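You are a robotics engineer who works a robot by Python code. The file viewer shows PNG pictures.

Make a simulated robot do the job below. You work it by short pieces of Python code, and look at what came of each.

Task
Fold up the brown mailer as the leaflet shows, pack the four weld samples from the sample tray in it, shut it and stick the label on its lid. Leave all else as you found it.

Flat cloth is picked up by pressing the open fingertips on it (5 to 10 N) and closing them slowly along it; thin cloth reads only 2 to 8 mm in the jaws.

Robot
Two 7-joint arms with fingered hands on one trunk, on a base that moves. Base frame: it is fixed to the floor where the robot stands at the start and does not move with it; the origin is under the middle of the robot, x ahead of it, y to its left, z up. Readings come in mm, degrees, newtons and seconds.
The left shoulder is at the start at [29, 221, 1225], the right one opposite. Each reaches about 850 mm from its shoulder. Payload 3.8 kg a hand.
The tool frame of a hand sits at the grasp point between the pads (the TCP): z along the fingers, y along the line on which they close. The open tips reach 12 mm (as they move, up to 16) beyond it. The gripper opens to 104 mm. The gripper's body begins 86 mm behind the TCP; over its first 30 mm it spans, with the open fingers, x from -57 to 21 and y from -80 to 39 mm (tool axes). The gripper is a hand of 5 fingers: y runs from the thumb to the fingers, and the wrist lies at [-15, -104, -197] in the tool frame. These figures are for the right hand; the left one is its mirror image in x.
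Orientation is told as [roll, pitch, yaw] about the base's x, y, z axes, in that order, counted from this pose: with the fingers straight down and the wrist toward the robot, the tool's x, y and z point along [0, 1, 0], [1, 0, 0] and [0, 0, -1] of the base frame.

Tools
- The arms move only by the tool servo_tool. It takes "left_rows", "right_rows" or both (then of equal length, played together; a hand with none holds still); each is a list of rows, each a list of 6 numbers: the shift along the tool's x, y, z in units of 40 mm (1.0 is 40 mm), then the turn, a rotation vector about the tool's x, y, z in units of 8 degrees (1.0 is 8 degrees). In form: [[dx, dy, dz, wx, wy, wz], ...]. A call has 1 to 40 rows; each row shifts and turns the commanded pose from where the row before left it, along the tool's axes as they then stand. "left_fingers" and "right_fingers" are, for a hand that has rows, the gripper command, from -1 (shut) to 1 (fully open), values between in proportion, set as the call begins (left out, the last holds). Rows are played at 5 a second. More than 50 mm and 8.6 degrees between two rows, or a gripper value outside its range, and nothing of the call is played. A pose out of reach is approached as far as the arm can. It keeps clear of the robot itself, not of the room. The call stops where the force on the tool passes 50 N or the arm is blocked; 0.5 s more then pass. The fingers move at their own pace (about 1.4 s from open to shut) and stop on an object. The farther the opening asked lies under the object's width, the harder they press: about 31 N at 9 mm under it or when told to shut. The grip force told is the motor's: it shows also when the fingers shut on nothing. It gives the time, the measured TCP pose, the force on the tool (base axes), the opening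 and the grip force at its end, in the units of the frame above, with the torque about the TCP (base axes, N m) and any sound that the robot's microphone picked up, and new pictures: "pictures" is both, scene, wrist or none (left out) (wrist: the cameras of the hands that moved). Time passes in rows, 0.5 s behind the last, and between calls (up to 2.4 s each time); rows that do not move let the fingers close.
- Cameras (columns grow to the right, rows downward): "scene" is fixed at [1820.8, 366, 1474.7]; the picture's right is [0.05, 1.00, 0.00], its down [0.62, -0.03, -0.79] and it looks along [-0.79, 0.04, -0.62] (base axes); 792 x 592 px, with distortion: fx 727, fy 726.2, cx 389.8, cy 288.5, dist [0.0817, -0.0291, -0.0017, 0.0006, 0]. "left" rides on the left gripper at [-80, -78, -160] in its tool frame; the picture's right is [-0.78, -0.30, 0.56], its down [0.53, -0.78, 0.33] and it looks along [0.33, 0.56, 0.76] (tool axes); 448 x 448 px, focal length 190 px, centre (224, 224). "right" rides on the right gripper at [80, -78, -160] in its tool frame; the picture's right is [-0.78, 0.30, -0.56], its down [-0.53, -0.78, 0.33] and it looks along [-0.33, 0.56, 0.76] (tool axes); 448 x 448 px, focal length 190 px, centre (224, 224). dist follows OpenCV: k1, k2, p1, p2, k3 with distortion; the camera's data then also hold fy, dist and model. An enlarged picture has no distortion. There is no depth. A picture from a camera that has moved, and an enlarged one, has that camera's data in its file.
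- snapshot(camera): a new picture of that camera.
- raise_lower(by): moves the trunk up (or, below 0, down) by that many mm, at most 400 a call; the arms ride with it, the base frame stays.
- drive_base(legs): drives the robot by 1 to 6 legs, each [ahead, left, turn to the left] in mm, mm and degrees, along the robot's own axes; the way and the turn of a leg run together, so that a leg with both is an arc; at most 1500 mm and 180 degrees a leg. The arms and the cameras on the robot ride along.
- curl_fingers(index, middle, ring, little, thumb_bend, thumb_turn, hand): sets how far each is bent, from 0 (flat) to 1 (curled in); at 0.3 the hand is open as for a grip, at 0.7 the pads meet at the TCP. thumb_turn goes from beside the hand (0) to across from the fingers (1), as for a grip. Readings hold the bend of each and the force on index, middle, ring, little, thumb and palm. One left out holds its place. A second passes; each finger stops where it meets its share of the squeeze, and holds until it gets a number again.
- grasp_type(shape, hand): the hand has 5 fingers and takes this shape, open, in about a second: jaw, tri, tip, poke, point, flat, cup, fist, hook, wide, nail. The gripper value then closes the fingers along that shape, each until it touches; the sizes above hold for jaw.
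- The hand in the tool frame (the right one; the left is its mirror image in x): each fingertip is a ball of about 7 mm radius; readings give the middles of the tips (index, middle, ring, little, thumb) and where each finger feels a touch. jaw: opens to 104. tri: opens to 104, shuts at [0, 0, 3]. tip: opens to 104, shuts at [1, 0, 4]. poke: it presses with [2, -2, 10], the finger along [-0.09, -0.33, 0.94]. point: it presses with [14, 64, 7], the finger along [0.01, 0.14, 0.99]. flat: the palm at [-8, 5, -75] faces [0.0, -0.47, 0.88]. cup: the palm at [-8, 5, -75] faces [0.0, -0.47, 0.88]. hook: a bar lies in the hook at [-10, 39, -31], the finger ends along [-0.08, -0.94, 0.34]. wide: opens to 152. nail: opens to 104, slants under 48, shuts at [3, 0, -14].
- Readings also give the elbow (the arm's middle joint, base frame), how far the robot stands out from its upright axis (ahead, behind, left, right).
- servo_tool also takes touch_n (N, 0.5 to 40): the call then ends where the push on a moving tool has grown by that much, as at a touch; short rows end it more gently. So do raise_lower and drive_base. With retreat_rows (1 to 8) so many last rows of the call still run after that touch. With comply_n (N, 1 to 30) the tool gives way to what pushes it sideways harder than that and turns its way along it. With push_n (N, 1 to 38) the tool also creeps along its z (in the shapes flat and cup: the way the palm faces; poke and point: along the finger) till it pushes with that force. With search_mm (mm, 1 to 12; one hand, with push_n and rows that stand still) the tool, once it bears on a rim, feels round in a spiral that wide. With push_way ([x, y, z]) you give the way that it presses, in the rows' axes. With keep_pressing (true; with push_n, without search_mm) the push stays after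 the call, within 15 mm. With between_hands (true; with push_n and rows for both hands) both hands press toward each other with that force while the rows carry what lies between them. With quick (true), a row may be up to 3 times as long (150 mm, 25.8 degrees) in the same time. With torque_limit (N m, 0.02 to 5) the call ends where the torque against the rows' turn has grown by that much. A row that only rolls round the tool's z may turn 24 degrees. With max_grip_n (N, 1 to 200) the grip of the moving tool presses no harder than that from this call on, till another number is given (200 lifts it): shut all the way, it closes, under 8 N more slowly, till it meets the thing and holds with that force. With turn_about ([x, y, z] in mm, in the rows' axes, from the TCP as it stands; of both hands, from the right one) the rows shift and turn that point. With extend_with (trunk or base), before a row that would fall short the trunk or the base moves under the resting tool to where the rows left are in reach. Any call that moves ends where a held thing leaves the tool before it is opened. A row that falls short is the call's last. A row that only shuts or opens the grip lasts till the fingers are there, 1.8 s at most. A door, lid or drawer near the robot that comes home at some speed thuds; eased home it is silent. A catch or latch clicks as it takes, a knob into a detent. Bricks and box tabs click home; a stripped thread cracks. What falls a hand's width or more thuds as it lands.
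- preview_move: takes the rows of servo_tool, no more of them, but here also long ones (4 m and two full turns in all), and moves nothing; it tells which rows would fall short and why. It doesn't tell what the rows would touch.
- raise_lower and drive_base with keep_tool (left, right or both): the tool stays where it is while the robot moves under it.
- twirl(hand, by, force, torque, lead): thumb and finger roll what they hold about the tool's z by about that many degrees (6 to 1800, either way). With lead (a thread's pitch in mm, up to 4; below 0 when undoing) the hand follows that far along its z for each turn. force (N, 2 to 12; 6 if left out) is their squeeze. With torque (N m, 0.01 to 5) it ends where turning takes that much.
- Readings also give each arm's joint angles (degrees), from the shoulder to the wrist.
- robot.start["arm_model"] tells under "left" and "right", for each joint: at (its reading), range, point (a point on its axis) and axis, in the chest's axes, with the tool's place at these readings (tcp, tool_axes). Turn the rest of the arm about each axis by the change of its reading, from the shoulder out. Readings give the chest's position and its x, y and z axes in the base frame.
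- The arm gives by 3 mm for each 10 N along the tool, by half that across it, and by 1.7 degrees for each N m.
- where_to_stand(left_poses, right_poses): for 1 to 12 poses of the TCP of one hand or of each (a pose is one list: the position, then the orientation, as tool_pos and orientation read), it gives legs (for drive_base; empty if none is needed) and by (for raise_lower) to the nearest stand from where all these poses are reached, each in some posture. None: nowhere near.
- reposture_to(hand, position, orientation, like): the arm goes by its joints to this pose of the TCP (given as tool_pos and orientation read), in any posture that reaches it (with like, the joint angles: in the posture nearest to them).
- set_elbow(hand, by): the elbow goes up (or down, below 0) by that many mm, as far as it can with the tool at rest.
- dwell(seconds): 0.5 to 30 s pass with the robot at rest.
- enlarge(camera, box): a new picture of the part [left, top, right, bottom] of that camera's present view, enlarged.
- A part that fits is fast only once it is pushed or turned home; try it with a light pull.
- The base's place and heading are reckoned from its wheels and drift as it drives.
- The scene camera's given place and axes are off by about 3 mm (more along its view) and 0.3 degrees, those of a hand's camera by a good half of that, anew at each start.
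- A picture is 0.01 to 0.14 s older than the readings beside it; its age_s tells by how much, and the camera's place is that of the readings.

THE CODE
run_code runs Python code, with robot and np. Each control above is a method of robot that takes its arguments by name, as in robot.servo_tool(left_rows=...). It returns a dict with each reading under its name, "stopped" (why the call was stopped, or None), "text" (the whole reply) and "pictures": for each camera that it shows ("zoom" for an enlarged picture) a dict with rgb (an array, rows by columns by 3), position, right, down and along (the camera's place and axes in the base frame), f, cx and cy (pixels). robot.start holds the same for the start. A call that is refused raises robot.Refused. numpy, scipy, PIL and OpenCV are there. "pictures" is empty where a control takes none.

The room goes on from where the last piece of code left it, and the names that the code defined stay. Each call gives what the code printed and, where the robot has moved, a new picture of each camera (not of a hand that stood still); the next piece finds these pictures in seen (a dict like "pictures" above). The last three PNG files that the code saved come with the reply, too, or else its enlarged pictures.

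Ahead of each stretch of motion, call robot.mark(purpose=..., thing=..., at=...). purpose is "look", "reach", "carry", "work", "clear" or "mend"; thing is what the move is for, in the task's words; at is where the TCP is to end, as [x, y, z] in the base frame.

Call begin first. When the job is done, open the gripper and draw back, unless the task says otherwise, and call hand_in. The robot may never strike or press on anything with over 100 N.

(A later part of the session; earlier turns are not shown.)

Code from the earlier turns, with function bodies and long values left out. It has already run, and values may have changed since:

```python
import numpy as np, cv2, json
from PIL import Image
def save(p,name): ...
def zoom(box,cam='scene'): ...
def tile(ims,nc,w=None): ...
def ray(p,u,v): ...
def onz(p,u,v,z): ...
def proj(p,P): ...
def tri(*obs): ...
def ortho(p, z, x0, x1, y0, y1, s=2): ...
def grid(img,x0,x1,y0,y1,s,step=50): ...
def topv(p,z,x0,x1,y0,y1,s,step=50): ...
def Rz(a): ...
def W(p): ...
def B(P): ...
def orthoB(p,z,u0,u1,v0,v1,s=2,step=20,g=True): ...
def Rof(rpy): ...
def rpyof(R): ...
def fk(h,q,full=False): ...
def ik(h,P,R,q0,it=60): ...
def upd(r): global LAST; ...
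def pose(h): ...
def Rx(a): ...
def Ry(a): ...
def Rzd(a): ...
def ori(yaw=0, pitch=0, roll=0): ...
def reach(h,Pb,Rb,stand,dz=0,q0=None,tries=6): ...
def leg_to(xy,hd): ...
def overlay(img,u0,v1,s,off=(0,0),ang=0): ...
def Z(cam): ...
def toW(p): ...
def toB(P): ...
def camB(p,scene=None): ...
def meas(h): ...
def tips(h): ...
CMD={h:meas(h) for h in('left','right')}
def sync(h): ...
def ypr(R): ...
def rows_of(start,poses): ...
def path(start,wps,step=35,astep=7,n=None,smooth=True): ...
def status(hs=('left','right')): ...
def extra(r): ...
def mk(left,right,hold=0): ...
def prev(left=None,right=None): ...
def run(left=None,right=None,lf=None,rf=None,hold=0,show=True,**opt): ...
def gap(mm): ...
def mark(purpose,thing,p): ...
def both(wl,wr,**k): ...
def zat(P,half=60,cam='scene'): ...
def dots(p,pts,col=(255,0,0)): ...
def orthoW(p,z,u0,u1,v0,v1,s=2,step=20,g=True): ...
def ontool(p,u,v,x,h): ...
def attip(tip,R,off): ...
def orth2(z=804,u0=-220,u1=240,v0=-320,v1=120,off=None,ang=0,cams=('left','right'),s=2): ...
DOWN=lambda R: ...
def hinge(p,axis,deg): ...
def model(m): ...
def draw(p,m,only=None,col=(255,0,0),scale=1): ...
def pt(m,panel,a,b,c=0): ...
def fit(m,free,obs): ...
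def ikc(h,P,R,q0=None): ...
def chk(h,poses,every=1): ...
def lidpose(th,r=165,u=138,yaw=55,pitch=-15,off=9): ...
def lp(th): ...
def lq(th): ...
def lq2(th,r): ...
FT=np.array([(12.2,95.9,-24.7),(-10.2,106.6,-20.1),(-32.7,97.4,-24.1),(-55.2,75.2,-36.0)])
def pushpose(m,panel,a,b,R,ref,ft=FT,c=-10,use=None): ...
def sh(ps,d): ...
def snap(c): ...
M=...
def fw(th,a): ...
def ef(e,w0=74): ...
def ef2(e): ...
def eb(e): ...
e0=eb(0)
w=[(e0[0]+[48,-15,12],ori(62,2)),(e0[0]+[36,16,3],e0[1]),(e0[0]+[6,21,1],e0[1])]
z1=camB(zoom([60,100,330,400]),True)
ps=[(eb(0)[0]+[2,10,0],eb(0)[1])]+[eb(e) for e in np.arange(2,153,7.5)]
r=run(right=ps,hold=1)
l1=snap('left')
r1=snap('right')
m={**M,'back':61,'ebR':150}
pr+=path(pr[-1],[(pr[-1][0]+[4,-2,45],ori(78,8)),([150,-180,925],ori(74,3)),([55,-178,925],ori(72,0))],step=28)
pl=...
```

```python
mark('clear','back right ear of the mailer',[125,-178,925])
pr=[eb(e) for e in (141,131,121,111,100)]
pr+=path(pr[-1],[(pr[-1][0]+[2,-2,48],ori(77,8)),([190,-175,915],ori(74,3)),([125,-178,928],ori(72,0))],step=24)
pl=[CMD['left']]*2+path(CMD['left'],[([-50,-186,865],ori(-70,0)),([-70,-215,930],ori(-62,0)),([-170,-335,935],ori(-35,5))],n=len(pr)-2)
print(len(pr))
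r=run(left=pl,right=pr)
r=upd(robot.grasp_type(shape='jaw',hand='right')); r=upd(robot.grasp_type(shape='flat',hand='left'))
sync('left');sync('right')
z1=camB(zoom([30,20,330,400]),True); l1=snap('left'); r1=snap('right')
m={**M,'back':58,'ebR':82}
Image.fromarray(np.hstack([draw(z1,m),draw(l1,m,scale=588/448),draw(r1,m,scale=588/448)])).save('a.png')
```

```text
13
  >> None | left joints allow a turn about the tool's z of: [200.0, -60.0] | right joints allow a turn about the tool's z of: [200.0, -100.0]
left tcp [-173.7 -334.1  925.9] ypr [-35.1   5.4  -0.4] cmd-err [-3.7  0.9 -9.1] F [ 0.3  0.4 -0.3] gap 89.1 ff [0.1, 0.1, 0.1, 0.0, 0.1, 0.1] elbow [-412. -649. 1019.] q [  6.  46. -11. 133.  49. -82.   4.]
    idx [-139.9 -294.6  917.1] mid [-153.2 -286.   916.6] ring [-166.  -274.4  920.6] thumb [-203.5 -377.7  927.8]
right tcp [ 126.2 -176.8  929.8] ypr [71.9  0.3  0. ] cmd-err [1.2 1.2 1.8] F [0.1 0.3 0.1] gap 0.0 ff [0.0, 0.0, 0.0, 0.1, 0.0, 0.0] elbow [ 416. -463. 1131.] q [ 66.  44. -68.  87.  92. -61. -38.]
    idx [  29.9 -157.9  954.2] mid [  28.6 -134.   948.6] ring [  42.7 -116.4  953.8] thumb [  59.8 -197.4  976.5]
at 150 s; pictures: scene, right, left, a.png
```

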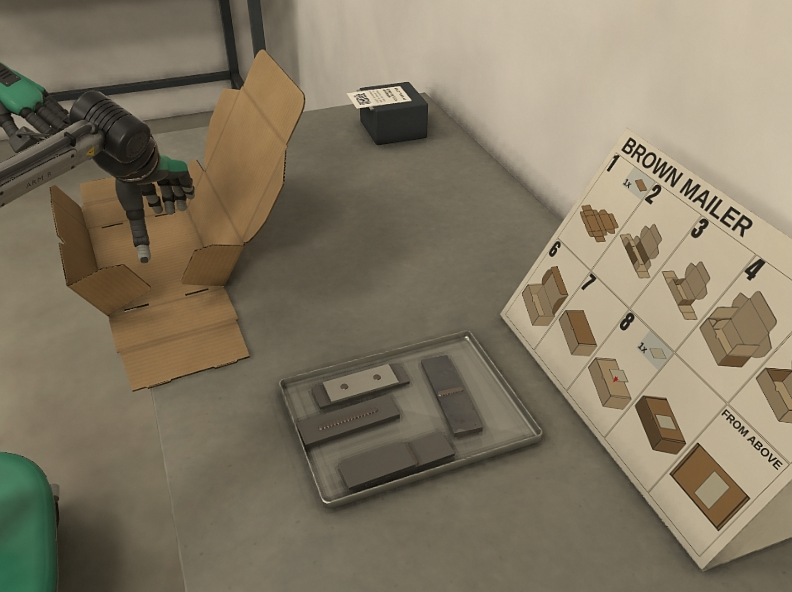

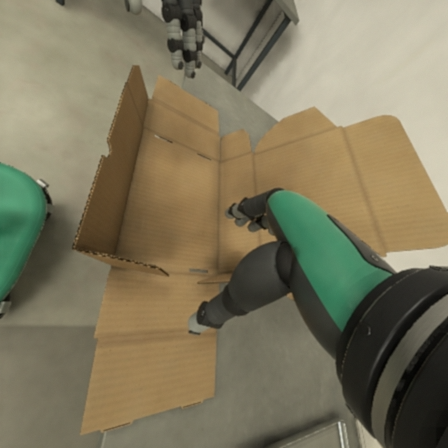

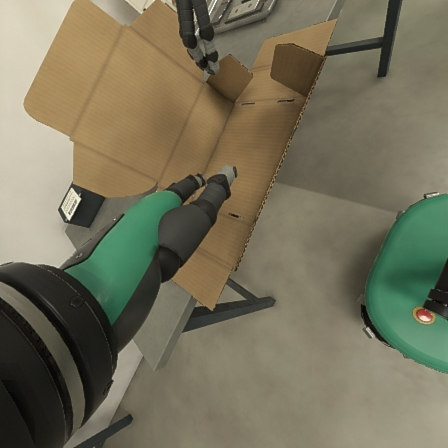

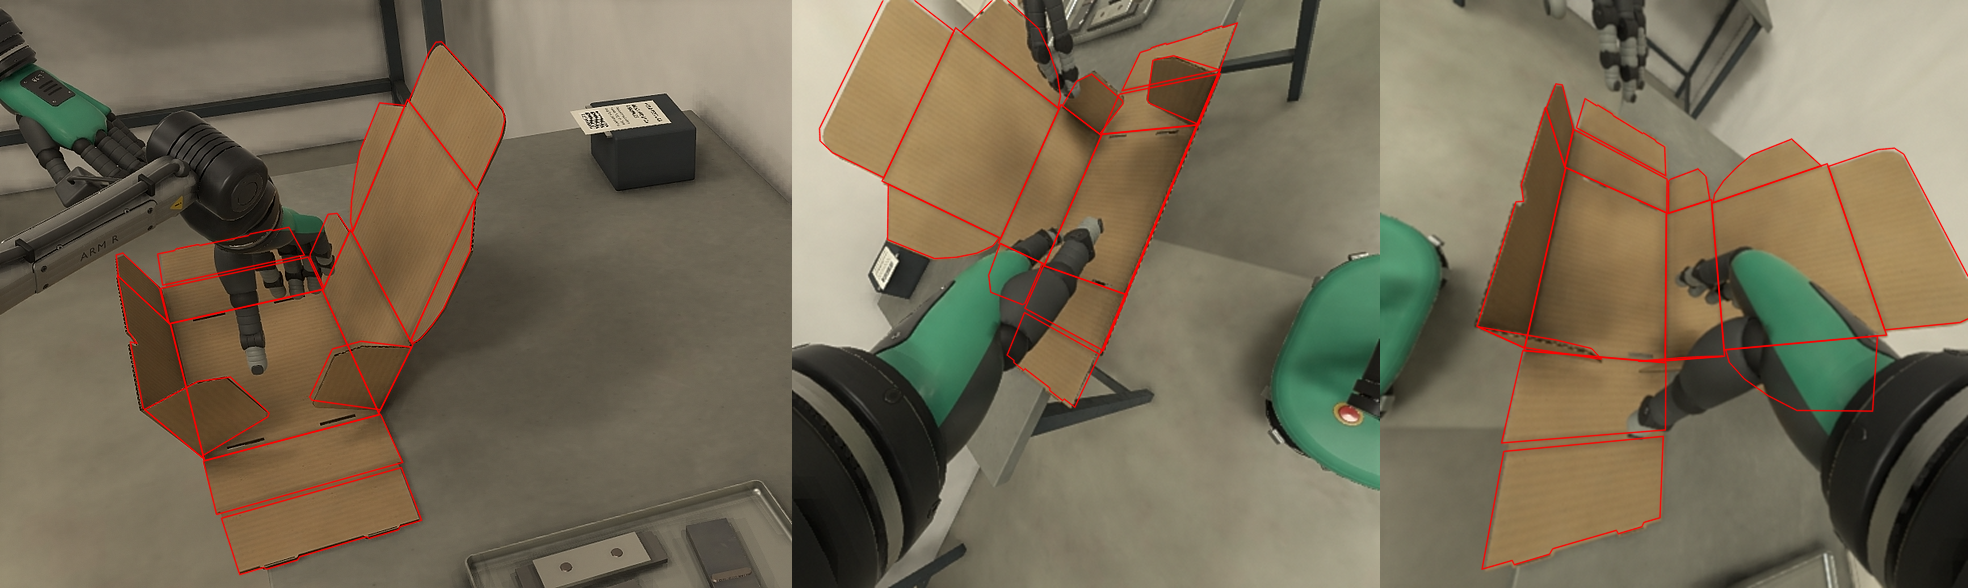

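```python
M.update(back=58,ebR=79,efR=80)
FTL=FT*[-1,1,1]; YB=M['yaw']
def efl(e):
    m={**M,'front':np.interp(e,[0,30,90,152],[70,72,66,62]),'efL':e}
    R=ori(YB-np.interp(e,[0,20,90,135],[28,32,88,100]),8)
    if e<=112: return pushpose(m,'efL',-121.5-np.interp(e,[0,100,112],[52,56,62]),-81-27,R,1,ft=FTL)
    return pushpose(m,'efL',-121.5-np.interp(e,[112,135],[39,48]),-81-np.interp(e,[112,140],[33,32]),R,0,ft=FTL,use=[0,1] if e<125 else [0])
e0=pushpose({**M},'efL',-121.5-52,-81-27,ori(YB-28,8),1,ft=FTL,c=-24)
RR=ori(75,-1.2)
mv=both([(e0[0]+[-5,-25,45],e0[1]),e0],[([52,-176,920],ori(74,0)),([45,-175,836],RR)],step=25)
arc=[efl(e) for e in np.arange(0,158,7.5)]
prev(left=mv['left']+arc,right=mv['right']); chk('left',mv['left']+arc,4)
for e in (0,60,110,115,135,155): P,R=efl(e); print(e,(P+FTL@R.T).round().tolist())
```

```text
left hand would fall short: row 3, 4 (row 3: joint 4 at its end (1 is at the shoulder); short by 22.0 mm and 1.0 degrees; another posture of the arm reaches the last pose; with extend_with the robot looks for a place from which the rows are in reach)
left fingertips at the last pose, as now bent (base frame): [[827.0, -78.0, 844.0], [830.0, -56.0, 837.0], [816.0, -36.0, 841.0], [793.0, -20.0, 856.0], [797.0, -121.0, 873.0]]
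right fingertips at the last pose, as now bent (base frame): [[856.0, 37.0, 834.0], [855.0, 54.0, 833.0], [853.0, 71.0, 837.0], [856.0, 86.0, 856.0], [974.0, 49.0, 833.0]]
0 [-183. -368.  920.] [ -6.  48.  -4. 139.  48. -80.   5.] 0.0 0.0 [-421. -689. 1028.]
1 [-191. -396.  911.] [-16.  48.   2. 142.  46. -78.   5.] 9.9 1.5 [-423. -724. 1035.]
2 [-197. -418.  901.] [-25.  47.   7. 142.  44. -75.   5.] 30.0 4.4 [-419. -755. 1040.]
3 [-202. -433.  890.] [-32.  44.   9. 142.  41. -74.   4.] 41.6 5.9 [-411. -781. 1043.]
4 [-205. -444.  877.] [-36.  42.  10. 142.  37. -72.   3.] 44.3 6.1 [-402. -799. 1043.]
5 [-206. -449.  863.] [-37.  40.   8. 142.  34. -71.   3.] 38.6 5.3 [-394. -808. 1042.]
6 [-206. -448.  849.] [-37.  39.   6. 142.  32. -69.   3.] 24.2 3.2 [-390. -809. 1038.]
8 [-202. -424.  811.] [-30.  39.  -2. 136.  29. -66.   3.] 0.0 0.0 [-385. -786. 1019.]
12 [-215. -380.  829.] [-18.  42.  -2. 131.  40. -69.  -4.] 0.0 0.0 [-400. -738. 1015.]
16 [-241. -329.  838.] [ -0.  49.  -9. 115.  63. -71. -32.] 0.0 0.0 [-424. -670. 1032.]
20 [-240. -274.  845.] [ 23.  46. -23.  97.  74. -81. -59.] 0.0 0.0 [-408. -591. 1036.]
24 [-214. -244.  841.] [ 34.  40. -31.  86.  75. -86. -70.] 0.0 0.0 [-382. -544. 1038.]
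28 [-182. -237.  839.] [ 38.  36. -35.  83.  74. -87. -73.] 0.0 0.0 [-363. -524. 1037.]
30 [-173. -245.  835.] [ 37.  36. -35.  85.  73. -87. -72.] 0.1 0.0 [-363. -530. 1032.]
0 [[-151.0, -325.0, 831.0], [-167.0, -306.0, 825.0], [-191.0, -305.0, 830.0], [-220.0, -314.0, 845.0]]
60 [[-152.0, -277.0, 851.0], [-154.0, -253.0, 845.0], [-172.0, -238.0, 850.0], [-201.0, -228.0, 865.0]]
110 [[-117.0, -259.0, 861.0], [-108.0, -236.0, 855.0], [-116.0, -214.0, 860.0], [-137.0, -191.0, 875.0]]
115 [[-113.0, -256.0, 852.0], [-103.0, -234.0, 846.0], [-111.0, -211.0, 852.0], [-131.0, -188.0, 866.0]]
135 [[-91.0, -257.0, 852.0], [-78.0, -236.0, 846.0], [-84.0, -212.0, 851.0], [-102.0, -188.0, 866.0]]
155 [[-78.0, -267.0, 847.0], [-65.0, -246.0, 840.0], [-71.0, -223.0, 846.0], [-89.0, -198.0, 861.0]]
at 150 s; pictures: scene
```

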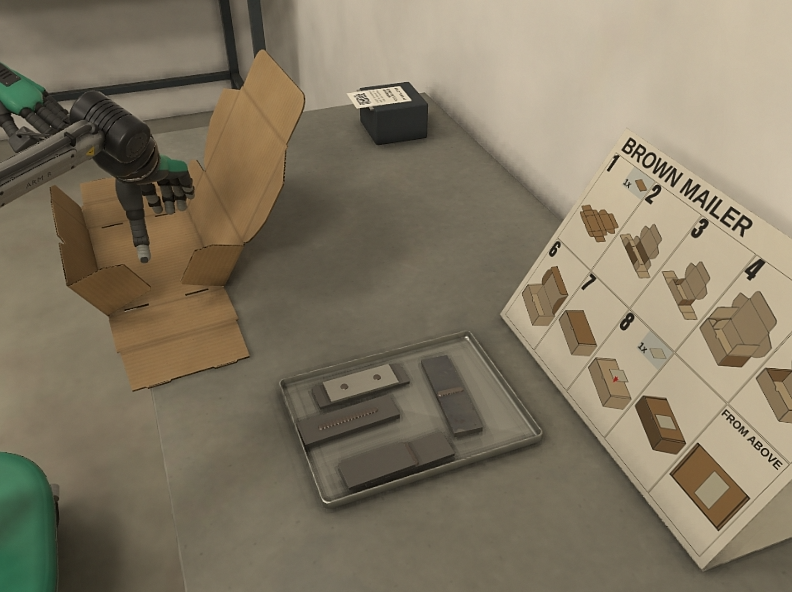

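```python
def efl(e):
    m={**M,'front':np.interp(e,[0,30,90,152],[70,72,66,62]),'efL':e}
    R=ori(YB-np.interp(e,[0,30,90,135],[42,45,88,100]),np.interp(e,[0,60],[2,8]))
    if e<=112: return pushpose(m,'efL',-121.5-np.interp(e,[0,50,100,112],[42,50,56,62]),-81-27,R,1,ft=FTL)
    return pushpose(m,'efL',-121.5-np.interp(e,[112,135],[39,48]),-81-np.interp(e,[112,140],[33,32]),R,0,ft=FTL,use=[0,1] if e<125 else [0])
IL=FTL[0]
e0=pushpose({**M},'efL',-121.5-42,-81-27,ori(YB-42,2),1,ft=FTL,c=-20)
print(e0[0]+FTL@e0[1].T)
wl=[attip([-215,-290,925],ori(-40,3),IL),attip([-235,-332,850],ori(-42,0),IL),(e0[0]+[-35,-6,0],e0[1]),e0]
mv=both(wl,[([52,-176,920],ori(74,0)),([45,-175,836],RR)],step=25)
arc=[efl(e) for e in np.arange(0,158,7.5)]
p=prev(left=mv['left']+arc,right=mv['right']); chk('left',mv['left'],2)
if 'every row' in p['text']:
    mark('reach','front left ear of the mailer',e0[0])
    r=run(**mv,rf=gap(88)); sync('left'); sync('right')
    mark('work','brown mailer (hold its base)',[45,-175,814])
    r=run(right=path(CMD['right'],[([45,-175,821],RR)],step=7),hold=6,push_n=16,keep_pressing=True)
```

```text
[[-144.68217982 -347.43619727  818.45190452]
 [-155.65569062 -325.24870139  813.4812821 ]
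 [-178.90111821 -318.32848055  817.79992078]
 [-210.06267518 -321.36019829  830.46744045]]
every row is in reach
left fingertips at the last pose, as now bent (base frame): [[828.0, -78.0, 844.0], [830.0, -56.0, 837.0], [817.0, -36.0, 841.0], [794.0, -19.0, 856.0], [797.0, -121.0, 873.0]]
right fingertips at the last pose, as now bent (base frame): [[856.0, 37.0, 834.0], [855.0, 54.0, 833.0], [853.0, 71.0, 837.0], [856.0, 86.0, 856.0], [974.0, 49.0, 833.0]]
0 [-204. -336.  925.] [ -1.  48.  -3. 132.  54. -79.  -2.] 0.0 0.0 [-421. -670. 1029.]
2 [-254. -344.  918.] [-11.  49.  10. 130.  61. -76. -13.] 0.0 0.0 [-430. -706. 1040.]
4 [-285. -355.  907.] [-19.  48.  18. 128.  66. -74. -23.] 0.0 0.0 [-426. -732. 1040.]
6 [-300. -372.  874.] [-25.  42.  22. 126.  66. -71. -33.] 0.0 0.0 [-408. -761. 1031.]
8 [-308. -392.  829.] [-30.  36.  22. 123.  66. -67. -43.] 0.0 0.0 [-386. -789. 1022.]
10 [-283. -413.  805.] [-33.  31.  19. 126.  59. -64. -41.] 0.0 0.0 [-363. -810. 1015.]
12 [-237. -421.  797.] [-33.  28.  12. 130.  48. -63. -34.] 0.0 0.0 [-345. -815. 1006.]
13 [-214. -416.  797.] [-31.  27.   7. 131.  43. -64. -30.] 0.0 0.0 [-340. -807.  999.]
  >> None | left joints allow a turn about the tool's z of: [210.0, -60.0] | right joints allow a turn about the tool's z of: [180.0, -50.0]
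left tcp [-212.6 -414.2  797.6] ypr [-38.9   2.   -0.1] cmd-err [1.8 1.3 0.5] F [ 0.   0.4 -0.6] gap 0.1 ff [0.0, 0.0, 0.1, 0.0, 0.1, 0.0] elbow [-364. -802. 1008.] q [-31.  32.   6. 131.  44. -61. -26.]
    idx [-142.8 -346.8  819.2] mid [-154.9 -324.9  813.8] ring [-175.3 -316.9  817.5] thumb [-145.2 -394.7  842.6]
right tcp [  45.1 -176.9  835.1] ypr [75.1 -1.4  0.3] cmd-err [ 0.1 -1.9 -0.9] F [ 0.2  0.5 -0.4] gap 87.5 ff [0.0, 0.0, 0.0, 0.1, 0.0, 0.0] elbow [ 354. -444. 1086.] q [ 60.  30. -72.  74.  88. -52. -43.]
    idx [  -6.1 -169.6  832.5] mid [  -1.6 -153.2  832.5] ring [   2.3 -136.1  836. ] thumb [  95.  -190.4  829.7]
  >> None | left_mean force: [-0.08, 0.0, 0.17] | right_mean force: [0.39, -1.71, 17.28] | right_still pressing with: 16 | right_touch: [-, [-8.7, 53.3, 11.9], -, -, [3.6, -59.5, 9.3]] | right joints allow a turn about the tool's z of: [170.0, -40.0]
right tcp [  43.7 -173.3  813.2] ypr [74.9 -1.2 -0.4] cmd-err [0. 0. 0.] F [ 1.2 -3.4 16.3] gap 88.3 ff [0.0, 5.6, 0.0, 0.1, 10.0, 0.0] elbow [ 344. -447. 1080.] q [ 59.  27. -72.  70.  87. -50. -46.]
    idx [  -7.5 -165.8  810.3] mid [  -3.  -149.4  810.5] ring [   1.  -132.4  814.3] thumb [  94.4 -186.7  810.1]
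at 156 s; pictures: scene, right, left
```

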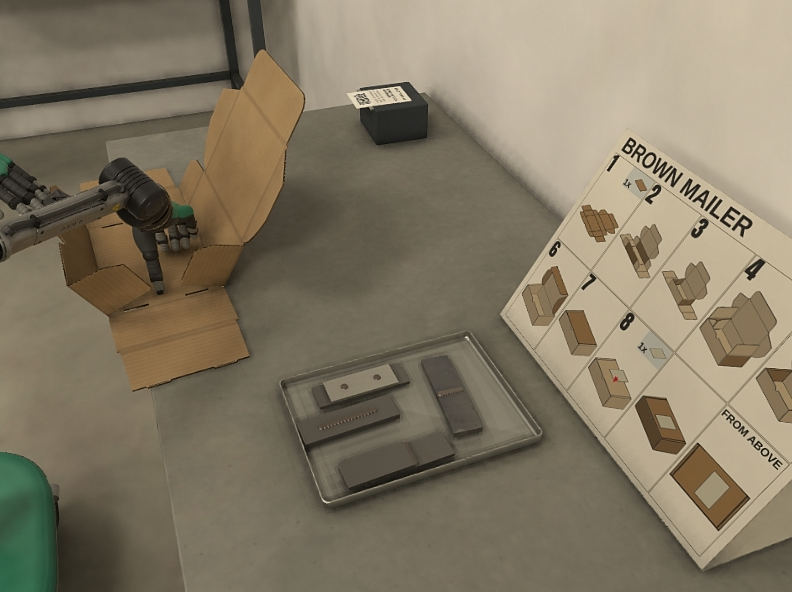

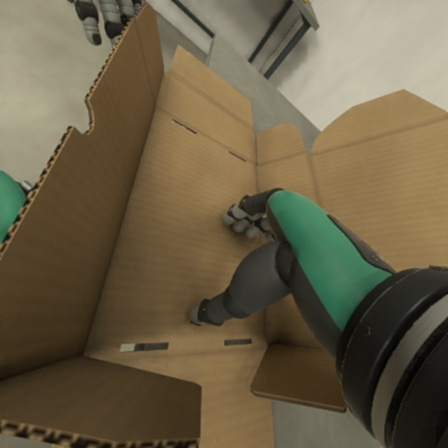

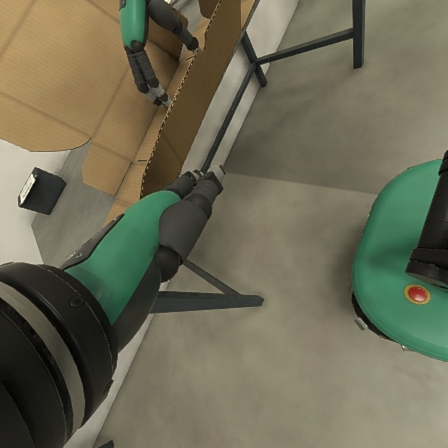

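```python
mark('work','front left ear of the mailer',arc[-1][0])
r=run(left=arc,hold=1)
r1=snap('right'); l1=snap('left')
m={**M,'front':61,'efL':152}
Image.fromarray(np.hstack([draw(l1,m,scale=2),draw(r1,m,scale=2)])).save('a.png')
```

```text
>> None | left_touch: [[-16.0, 103.9, -22.7], -, -, -, -] | right_still pressing with: 16 | right_touch: [-, [-8.2, 53.3, 11.8], -, -, [3.4, -59.0, 10.2]] | left joints allow a turn about the tool's z of: [120.0, -180.0]
left tcp [-173.3 -247.2  834.5] ypr [-96.1   7.9   0.4] cmd-err [-0.5 -2.  -0.1] F [-0.5  0.5  0.2] gap 0.1 ff [0.6, 0.0, 0.0, 0.0, 0.0, 0.0] elbow [-342. -533. 1012.] q [ 33.  31. -28.  86.  67. -91. -73.]
    idx [ -76.4 -268.5  846. ] mid [ -65.5 -248.4  839.6] ring [ -71.7 -225.5  845.3] thumb [-116.2 -294.1  873. ]
at 161 s; pictures: scene, left, a.png
```

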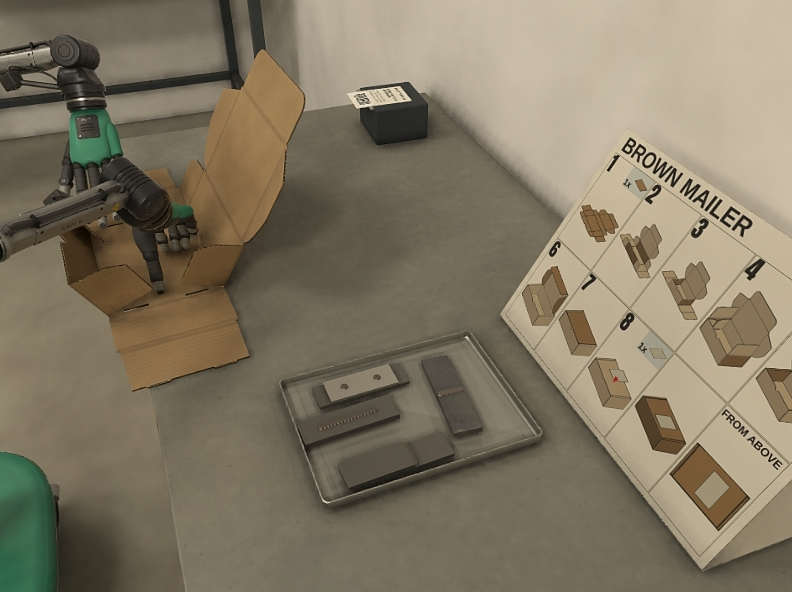

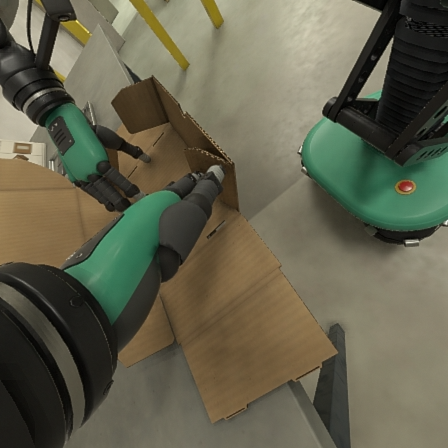

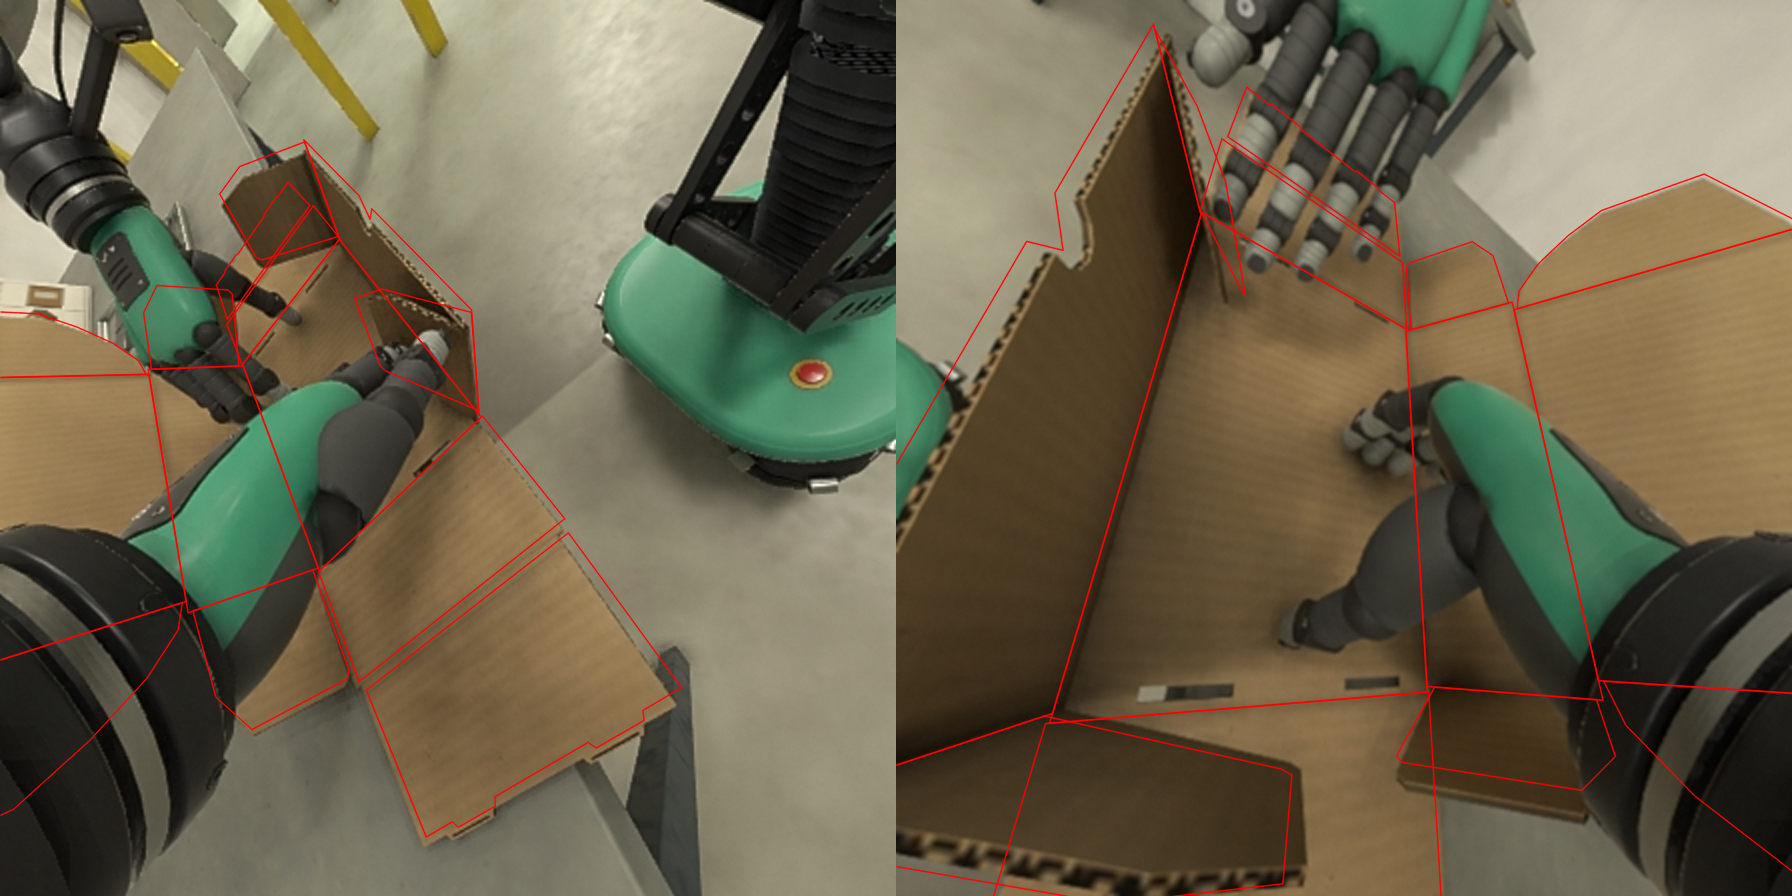

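```python
M.update(z=803,front=65,efL=83)
def ebl(e):
    m={**M,'back':np.interp(e,[0,45,90,150],[63,66,63,57]),'ebL':e}
    R=ori(YB-np.interp(e,[0,45,90,120,150],[62,80,85,66,45]),np.interp(e,[0,90,150],[0,8,12]))
    if e<=60: return pushpose(m,'ebL',-121.5-60,81+28,R,0,ft=FTL)
    return pushpose(m,'ebL',-121.5-np.interp(e,[60,100,150],[40,50,54]),81+np.interp(e,[60,100],[24,24]),R,1,ft=FTL)
e0=ebl(0); print((e0[0]+FTL@e0[1].T).round())
sync('left')
w=[attip([-108,-255,852],ori(-92,8),IL),attip([-160,-245,858],ori(-85,8),IL),attip([-228,-195,858],ori(-70,6),IL),(e0[0]+[-48,-15,12],ori(-62,2)),(e0[0]+[-36,18,3],e0[1]),(e0[0]+[-6,24,1],e0[1])]
ps=path(CMD['left'],w,step=22)
arc=[(e0[0]+[-2,11,0],e0[1])]+[ebl(e) for e in np.arange(2,156,7.65)]
p=prev(left=(ps+arc)[:40])
mark('reach','back left ear of the mailer',ps[-1][0])
r=run(left=ps)
r1=snap('right'); l1=snap('left')
Image.fromarray(np.hstack([draw(l1,M,scale=2),draw(r1,M,scale=2)])).save('a.png')
```

```text
[[-187. -101.  823.]
 [-190.  -76.  819.]
 [-210.  -62.  823.]
 [-240.  -54.  835.]]
every row is in reach
left fingertips at the last pose, as now bent (base frame): [[796.0, 35.0, 846.0], [779.0, 52.0, 839.0], [756.0, 54.0, 846.0], [728.0, 44.0, 860.0], [809.0, -8.0, 877.0]]
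  >> None | right_still pressing with: 16 | right_touch: [-, [-8.1, 52.0, 12.0], -, -, [3.0, -58.1, 10.2]] | left joints allow a turn about the tool's z of: [10.0, -160.0]
left tcp [-280.7 -114.2  801. ] ypr [-58.6   0.5   0.1] cmd-err [0.9 2.1 1.3] F [-0.3 -0.4 -0.3] gap 0.1 ff [0.2, 0.1, 0.1, 0.0, 0.0, 0.0] elbow [-319. -472. 1053.] q [ 49.  24. -18.  42.  65. -72. -74.]
    idx [-192.9  -73.2  825.1] mid [-195.8  -50.3  819.8] ring [-215.3  -36.2  824.2] thumb [-211.6 -119.4  847.3]
at 165 s; pictures: scene, left, a.png
```

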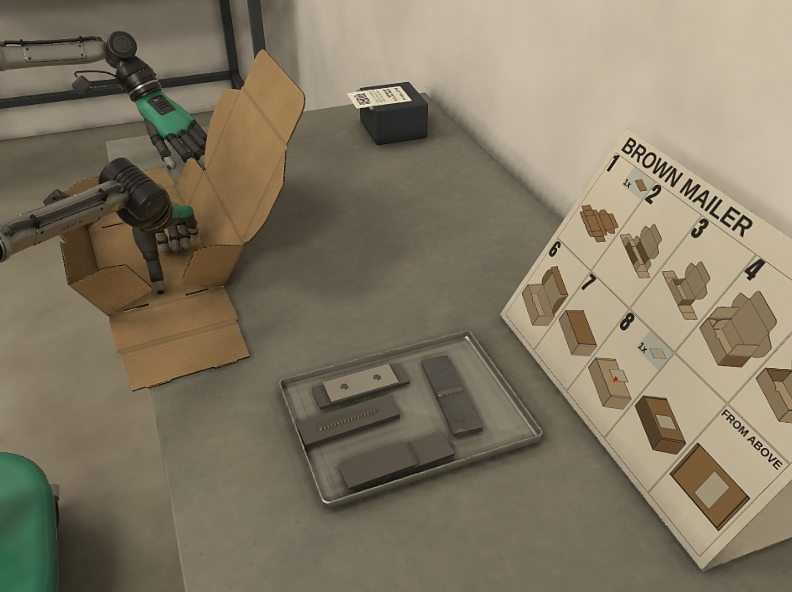

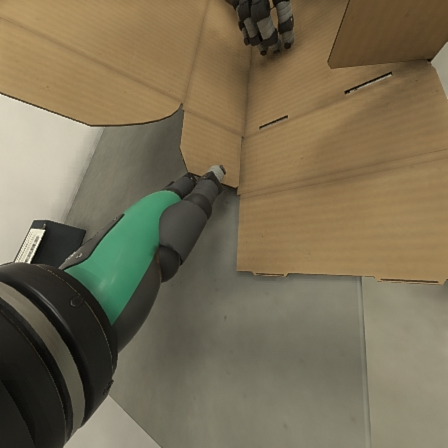

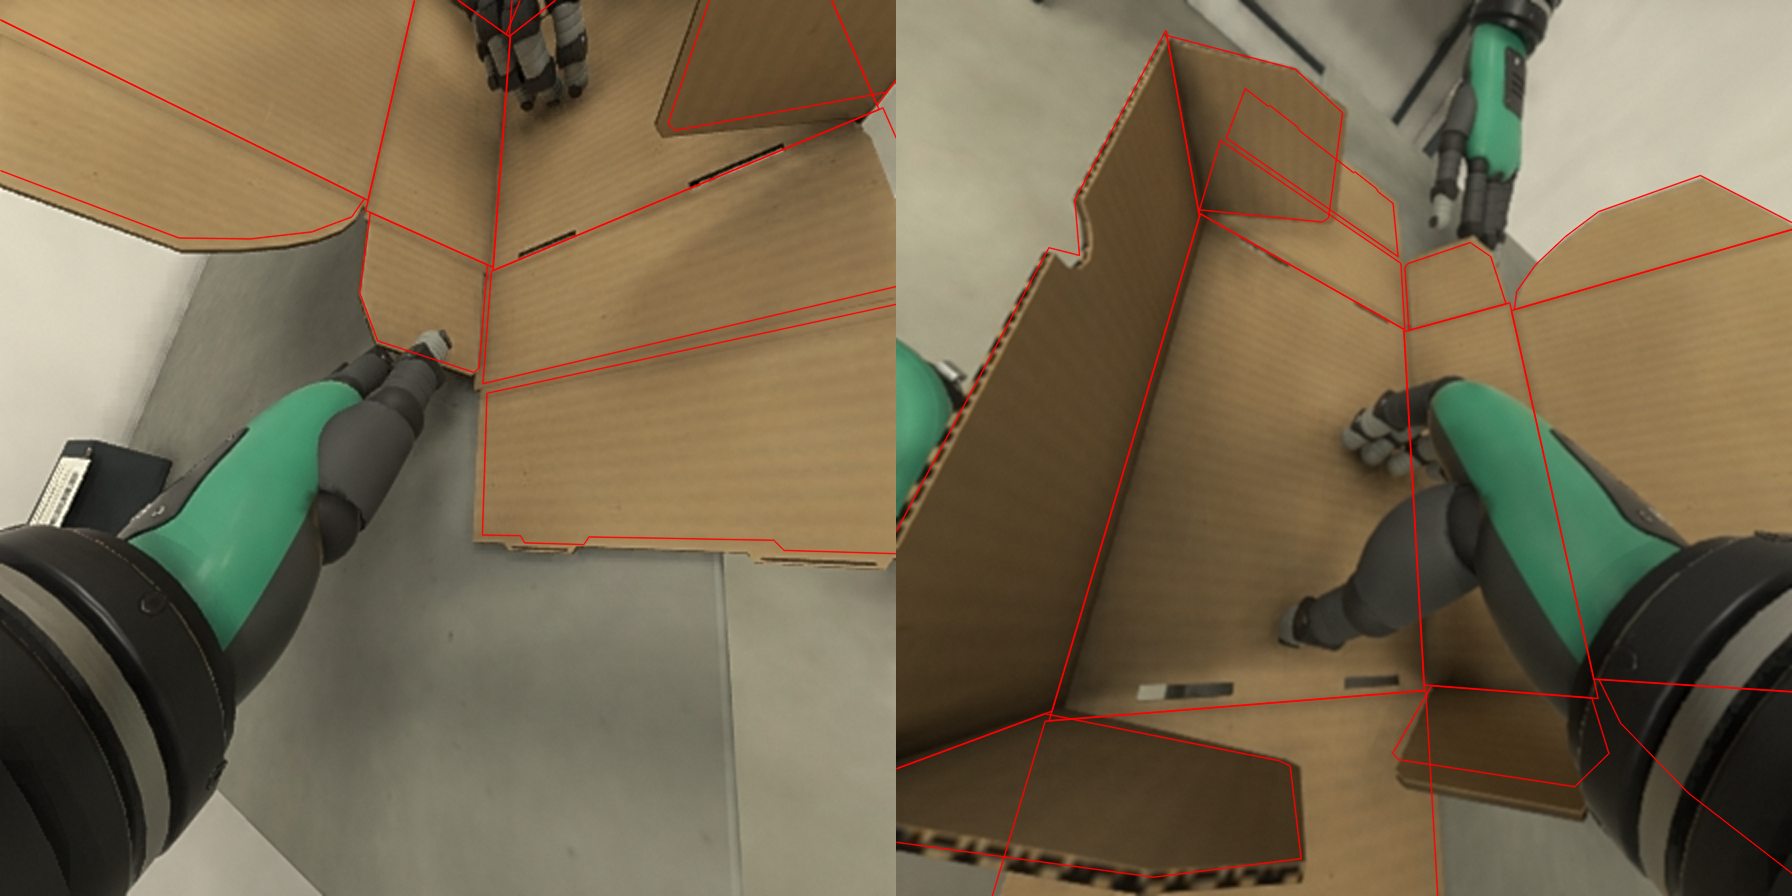

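```python
arc=[(e0[0]+[-2,11,0],e0[1])]+[ebl(e) for e in np.arange(2,160,7.8)]
mark('work','back left ear of the mailer',arc[-1][0])
r=run(left=arc,hold=1)
r1=snap('right'); l1=snap('left')
m={**M,'back':55,'ebL':155}
Image.fromarray(np.hstack([draw(l1,m,scale=2),draw(r1,m,scale=2)])).save('a.png')
```

```text
>> None | left_touch: [-, [15.0, 114.5, -17.9], -, -, -] | right_still pressing with: 16 | right_touch: [-, [-8.0, 53.0, 11.7], -, -, [2.6, -57.4, 9.7]] | left joints allow a turn about the tool's z of: [90.0, -130.0]
left tcp [-142.8 -214.3  842.3] ypr [-41.5  12.1   0.3] cmd-err [0.7 1.  0.6] F [-0.8 -0.2  0.3] gap 0.1 ff [0.0, 0.7, 0.0, 0.0, 0.1, 0.1] elbow [-316. -548.  989.] q [ 28.  25. -26.  94.  40. -82. -16.]
    idx [ -68.4 -147.6  845.5] mid [ -80.4 -127.4  839.4] ring [-101.3 -118.6  845.7] thumb [ -69.7 -192.9  876.2]
at 170 s; pictures: scene, left, a.png
```

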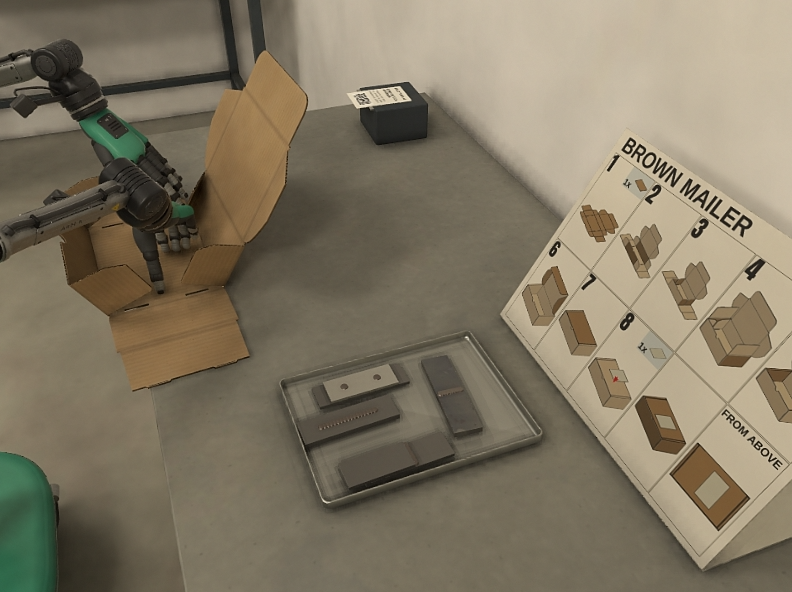

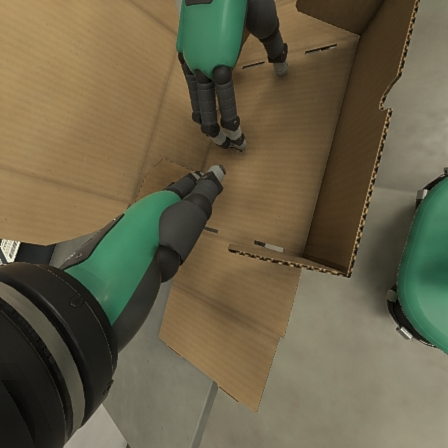

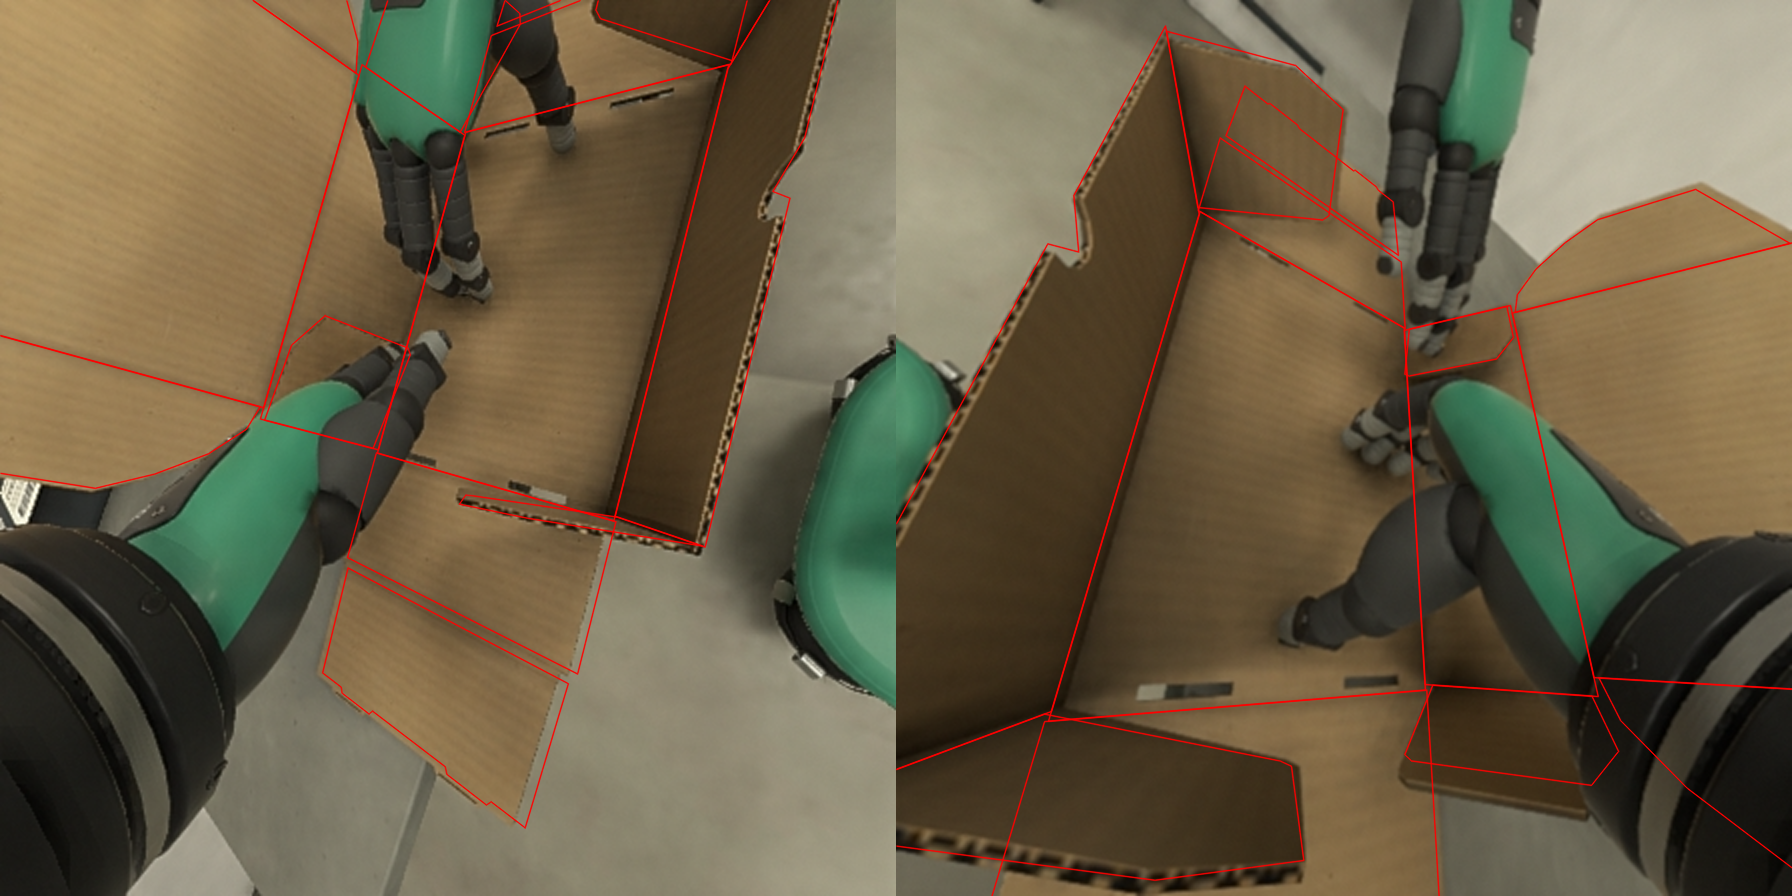

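```python
M.update(back=57,ebL=84,ebR=75)
def sl(al,ph,b,yaw,pitch,r=47,ref=2,use=None,c=-9):
    return pushpose({**M,'sL':al,'iL':ph},'iL',-208.5-r,b,ori(YB-yaw,pitch),ref,ft=FTL,use=use,c=c)
s0=sl(0,0,-54,48,-12); s0=(s0[0]-[0,0,22],s0[1]); print((s0[0]+FTL@s0[1].T).round())
ps=[ebl(e) for e in (146,136,126,116,105,92,78)]
w=[attip([-205,-190,858],ori(-68,4),IL),attip([-238,-300,852],ori(-50,-5),IL),attip([-235,-345,815],ori(-45,-10),IL),(s0[0]+[-8,-42,0],s0[1])]
ps+=path(ps[-1],w,step=26)
arc=[(s0[0]+[-4,-20,0],s0[1]),s0,(s0[0]+[0,0,12],s0[1])]
for al in np.arange(0,91,6): arc.append(sl(al,np.interp(al,[0,20,90],[0,10,16]),np.interp(al,[15,60],[-54,10]),np.interp(al,[12,55],[48,86]),np.interp(al,[10,30],[-12,-16])))
print(len(ps),len(arc)); p=prev(left=(ps+arc)[:40]); chk('left',ps+arc,4)
for P,R in arc[::3]: print((P+FTL@R.T).round().tolist())
```

```text
[[-221. -294.  765.]
 [-229. -270.  763.]
 [-252. -261.  765.]
 [-285. -263.  772.]]
21 19
every row is in reach
left fingertips at the last pose, as now bent (base frame): [[770.0, -61.0, 938.0], [769.0, -36.0, 936.0], [752.0, -20.0, 938.0], [720.0, -10.0, 942.0], [742.0, -105.0, 949.0]]
0 [-155. -220.  846.] [ 27.  27. -24.  96.  43. -82. -19.] 0.0 0.0 [-328. -554.  992.]
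4 [-221. -195.  845.] [ 36.  32. -24.  79.  63. -85. -58.] 0.0 0.0 [-350. -526. 1024.]
8 [-291. -202.  840.] [ 33.  37. -17.  74.  71. -84. -68.] 0.0 0.0 [-377. -545. 1031.]
12 [-313. -287.  833.] [  3.  43.   3.  98.  75. -76. -58.] 0.0 0.0 [-405. -660. 1011.]
16 [-314. -378.  805.] [-25.  33.  22. 113.  75. -67. -61.] 0.0 0.0 [-371. -778. 1001.]
20 [-300. -391.  721.] [-25.  24.  18. 101.  77. -58. -76.] 0.0 0.0 [-329. -789.  980.]
24 [-292. -349.  743.] [-19.  26.  14. 101.  74. -59. -69.] 0.2 0.0 [-340. -758.  974.]
28 [-302. -326.  798.] [-12.  34.  15.  99.  84. -69. -73.] 0.0 0.0 [-373. -722.  987.]
32 [-297. -265.  847.] [ 16.  42.  -3.  80.  94. -85. -83.] 0.0 0.0 [-400. -612. 1017.]
36 [-255. -236.  879.] [ 27.  40. -11.  77.  94. -88. -81.] 0.2 0.0 [-389. -570. 1026.]
39 [-212. -234.  888.] [ 27.  37. -12.  83.  90. -86. -75.] 0.3 0.0 [-376. -567. 1017.]
[[-225.0, -314.0, 765.0], [-233.0, -290.0, 763.0], [-256.0, -281.0, 765.0], [-289.0, -283.0, 772.0]]
[[-221.0, -294.0, 787.0], [-229.0, -270.0, 785.0], [-252.0, -261.0, 787.0], [-285.0, -263.0, 794.0]]
[[-224.0, -293.0, 833.0], [-230.0, -268.0, 831.0], [-252.0, -257.0, 832.0], [-285.0, -256.0, 839.0]]
[[-220.0, -272.0, 874.0], [-219.0, -247.0, 872.0], [-237.0, -231.0, 874.0], [-269.0, -220.0, 879.0]]
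[[-204.0, -248.0, 908.0], [-196.0, -224.0, 906.0], [-209.0, -203.0, 907.0], [-237.0, -185.0, 913.0]]
[[-169.0, -237.0, 929.0], [-160.0, -214.0, 928.0], [-173.0, -193.0, 929.0], [-200.0, -173.0, 935.0]]
[[-126.0, -235.0, 938.0], [-117.0, -211.0, 937.0], [-130.0, -190.0, 938.0], [-157.0, -171.0, 944.0]]
at 170 s; pictures: scene
```

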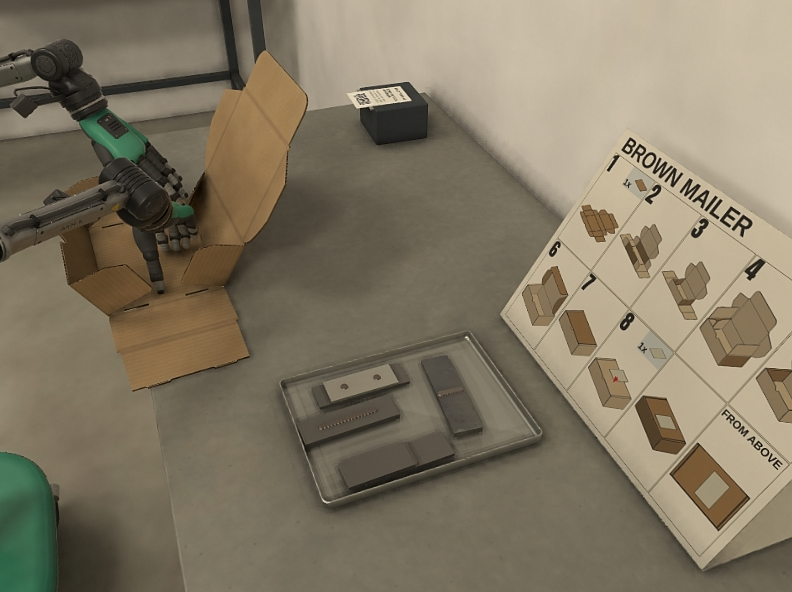

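```python
print(len(ps),len(arc))
for h in ('left','right'):
    P,R=meas(h); print(h,np.round(P,1))
print(M)
```

```text
21 19
left [-142.8 -214.3  842.3]
right [  44.4 -174.2  813.3]
{'u': 0, 'v': -192, 'z': 803, 'yaw': 3.5, 'tilt': 0, 'front': 65, 'back': 57, 'lid': 2, 'tuck': 0, 'efR': 80, 'efL': 83, 'ebR': 75, 'ebL': 84, 'sR': 0, 'sL': 0, 'iR': 0, 'iL': 0, 'wR': 15, 'wL': 0}
at 170 s; pictures: none, as the robot has not moved
```

```python
for i,(P,R) in enumerate(ps): print(i,P.round(),ypr(R).round())
for i,(P,R) in enumerate(arc): print(i,P.round(),ypr(R).round())
s=snap('scene'); z=zat(np.array([0,-170,830]),110); Image.fromarray(draw(z,M)).save('a.png')
```

```text
0 [-155. -220.  846.] [-44.  12.   0.]
1 [-172. -217.  847.] [-51.  11.  -0.]
2 [-189. -212.  848.] [-58.  10.   0.]
3 [-205. -205.  847.] [-65.  10.   0.]
4 [-221. -195.  845.] [-72.   9.   0.]
5 [-238. -179.  842.] [-80.   8.   0.]
6 [-249. -175.  836.] [-80.   7.   0.]
7 [-272. -187.  838.] [-76.   6.   0.]
8 [-291. -202.  840.] [-72.   5.   0.]
9 [-301. -218.  840.] [-67.   4.   0.]
10 [-306. -239.  839.] [-64.   2.   0.]
11 [-310. -262.  837.] [-61.   1.   0.]
12 [-313. -287.  833.] [-58.  -1.   0.]
13 [-316. -312.  829.] [-55.  -2.   0.]
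14 [-317. -335.  824.] [-52.  -4.   0.]
15 [-317. -356.  817.] [-50.  -5.   0.]
16 [-314. -378.  805.] [-48.  -7.   0.]
17 [-310. -396.  787.] [-46.  -9.   0.]
18 [-306. -400.  768.] [-45. -10.   0.]
19 [-303. -398.  746.] [-45. -11.   0.]
20 [-300. -391.  721.] [-44. -12.  -0.]
0 [-296. -369.  721.] [-44. -12.  -0.]
1 [-292. -349.  721.] [-44. -12.  -0.]
2 [-292. -349.  733.] [-44. -12.  -0.]
3 [-292. -349.  743.] [-44. -12.  -0.]
4 [-293. -349.  762.] [-44. -12.  -0.]
5 [-293. -349.  774.] [-44. -12.   0.]
6 [-299. -340.  786.] [-50. -14.   0.]
7 [-302. -326.  798.] [-55. -15.   0.]
8 [-303. -311.  811.] [-60. -16.   0.]
9 [-303. -296.  824.] [-66. -16.  -0.]
10 [-301. -281.  836.] [-71. -16.   0.]
11 [-297. -265.  847.] [-76. -16.   0.]
12 [-290. -248.  857.] [-82. -16.   0.]
13 [-280. -238.  866.] [-82. -16.   0.]
14 [-268. -237.  873.] [-82. -16.   0.]
15 [-255. -236.  879.] [-82. -16.   0.]
16 [-241. -235.  884.] [-82. -16.   0.]
17 [-227. -235.  887.] [-82. -16.   0.]
18 [-212. -234.  888.] [-82. -16.   0.]
at 170 s; pictures: a.png
```

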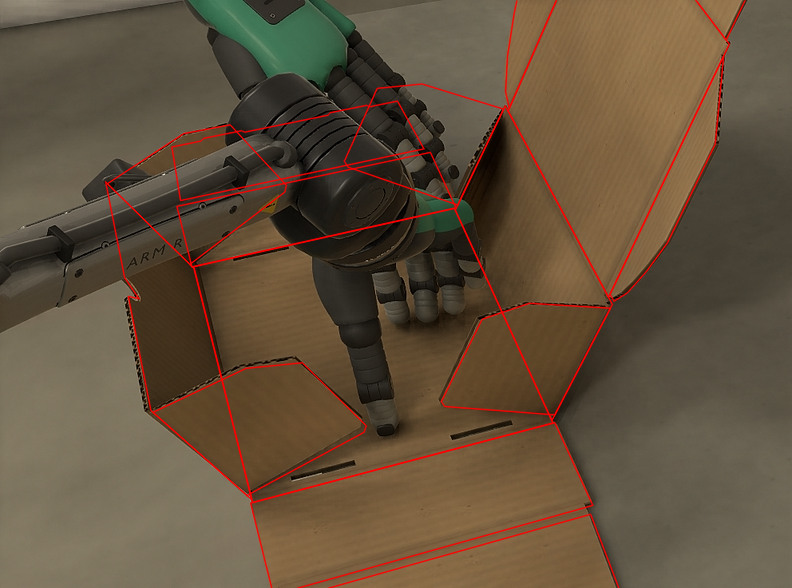

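```python
mark('reach','mailer left side flap',ps[-1][0])
r=run(left=ps)
z=zat(np.array([-120,-190,830]),110); Image.fromarray(draw(z,M)).save('a.png')
p=snap('left'); Image.fromarray(draw(p,M,scale=2)).save('b.png')
```

```text
>> None | right_still pressing with: 16 | right_touch: [-, [-8.8, 52.8, 11.9], -, -, [3.0, -57.0, 10.3]] | left joints allow a turn about the tool's z of: [160.0, -60.0]
left tcp [-299.3 -389.8  722. ] ypr [-44.3 -11.7   0. ] cmd-err [0.3 1.  0.8] F [-0.3  0.6 -0.7] gap 0.1 ff [0.0, 0.1, 0.0, 0.0, 0.0, 0.0] elbow [-340. -787.  990.] q [-26.  27.  16. 101.  79. -55. -74.]
    idx [-228.7 -333.7  765.1] mid [-237.1 -310.8  763.1] ring [-260.1 -303.1  765. ] thumb [-238.9 -385.5  779.3]
at 175 s; pictures: scene, left, a.png, b.png
```

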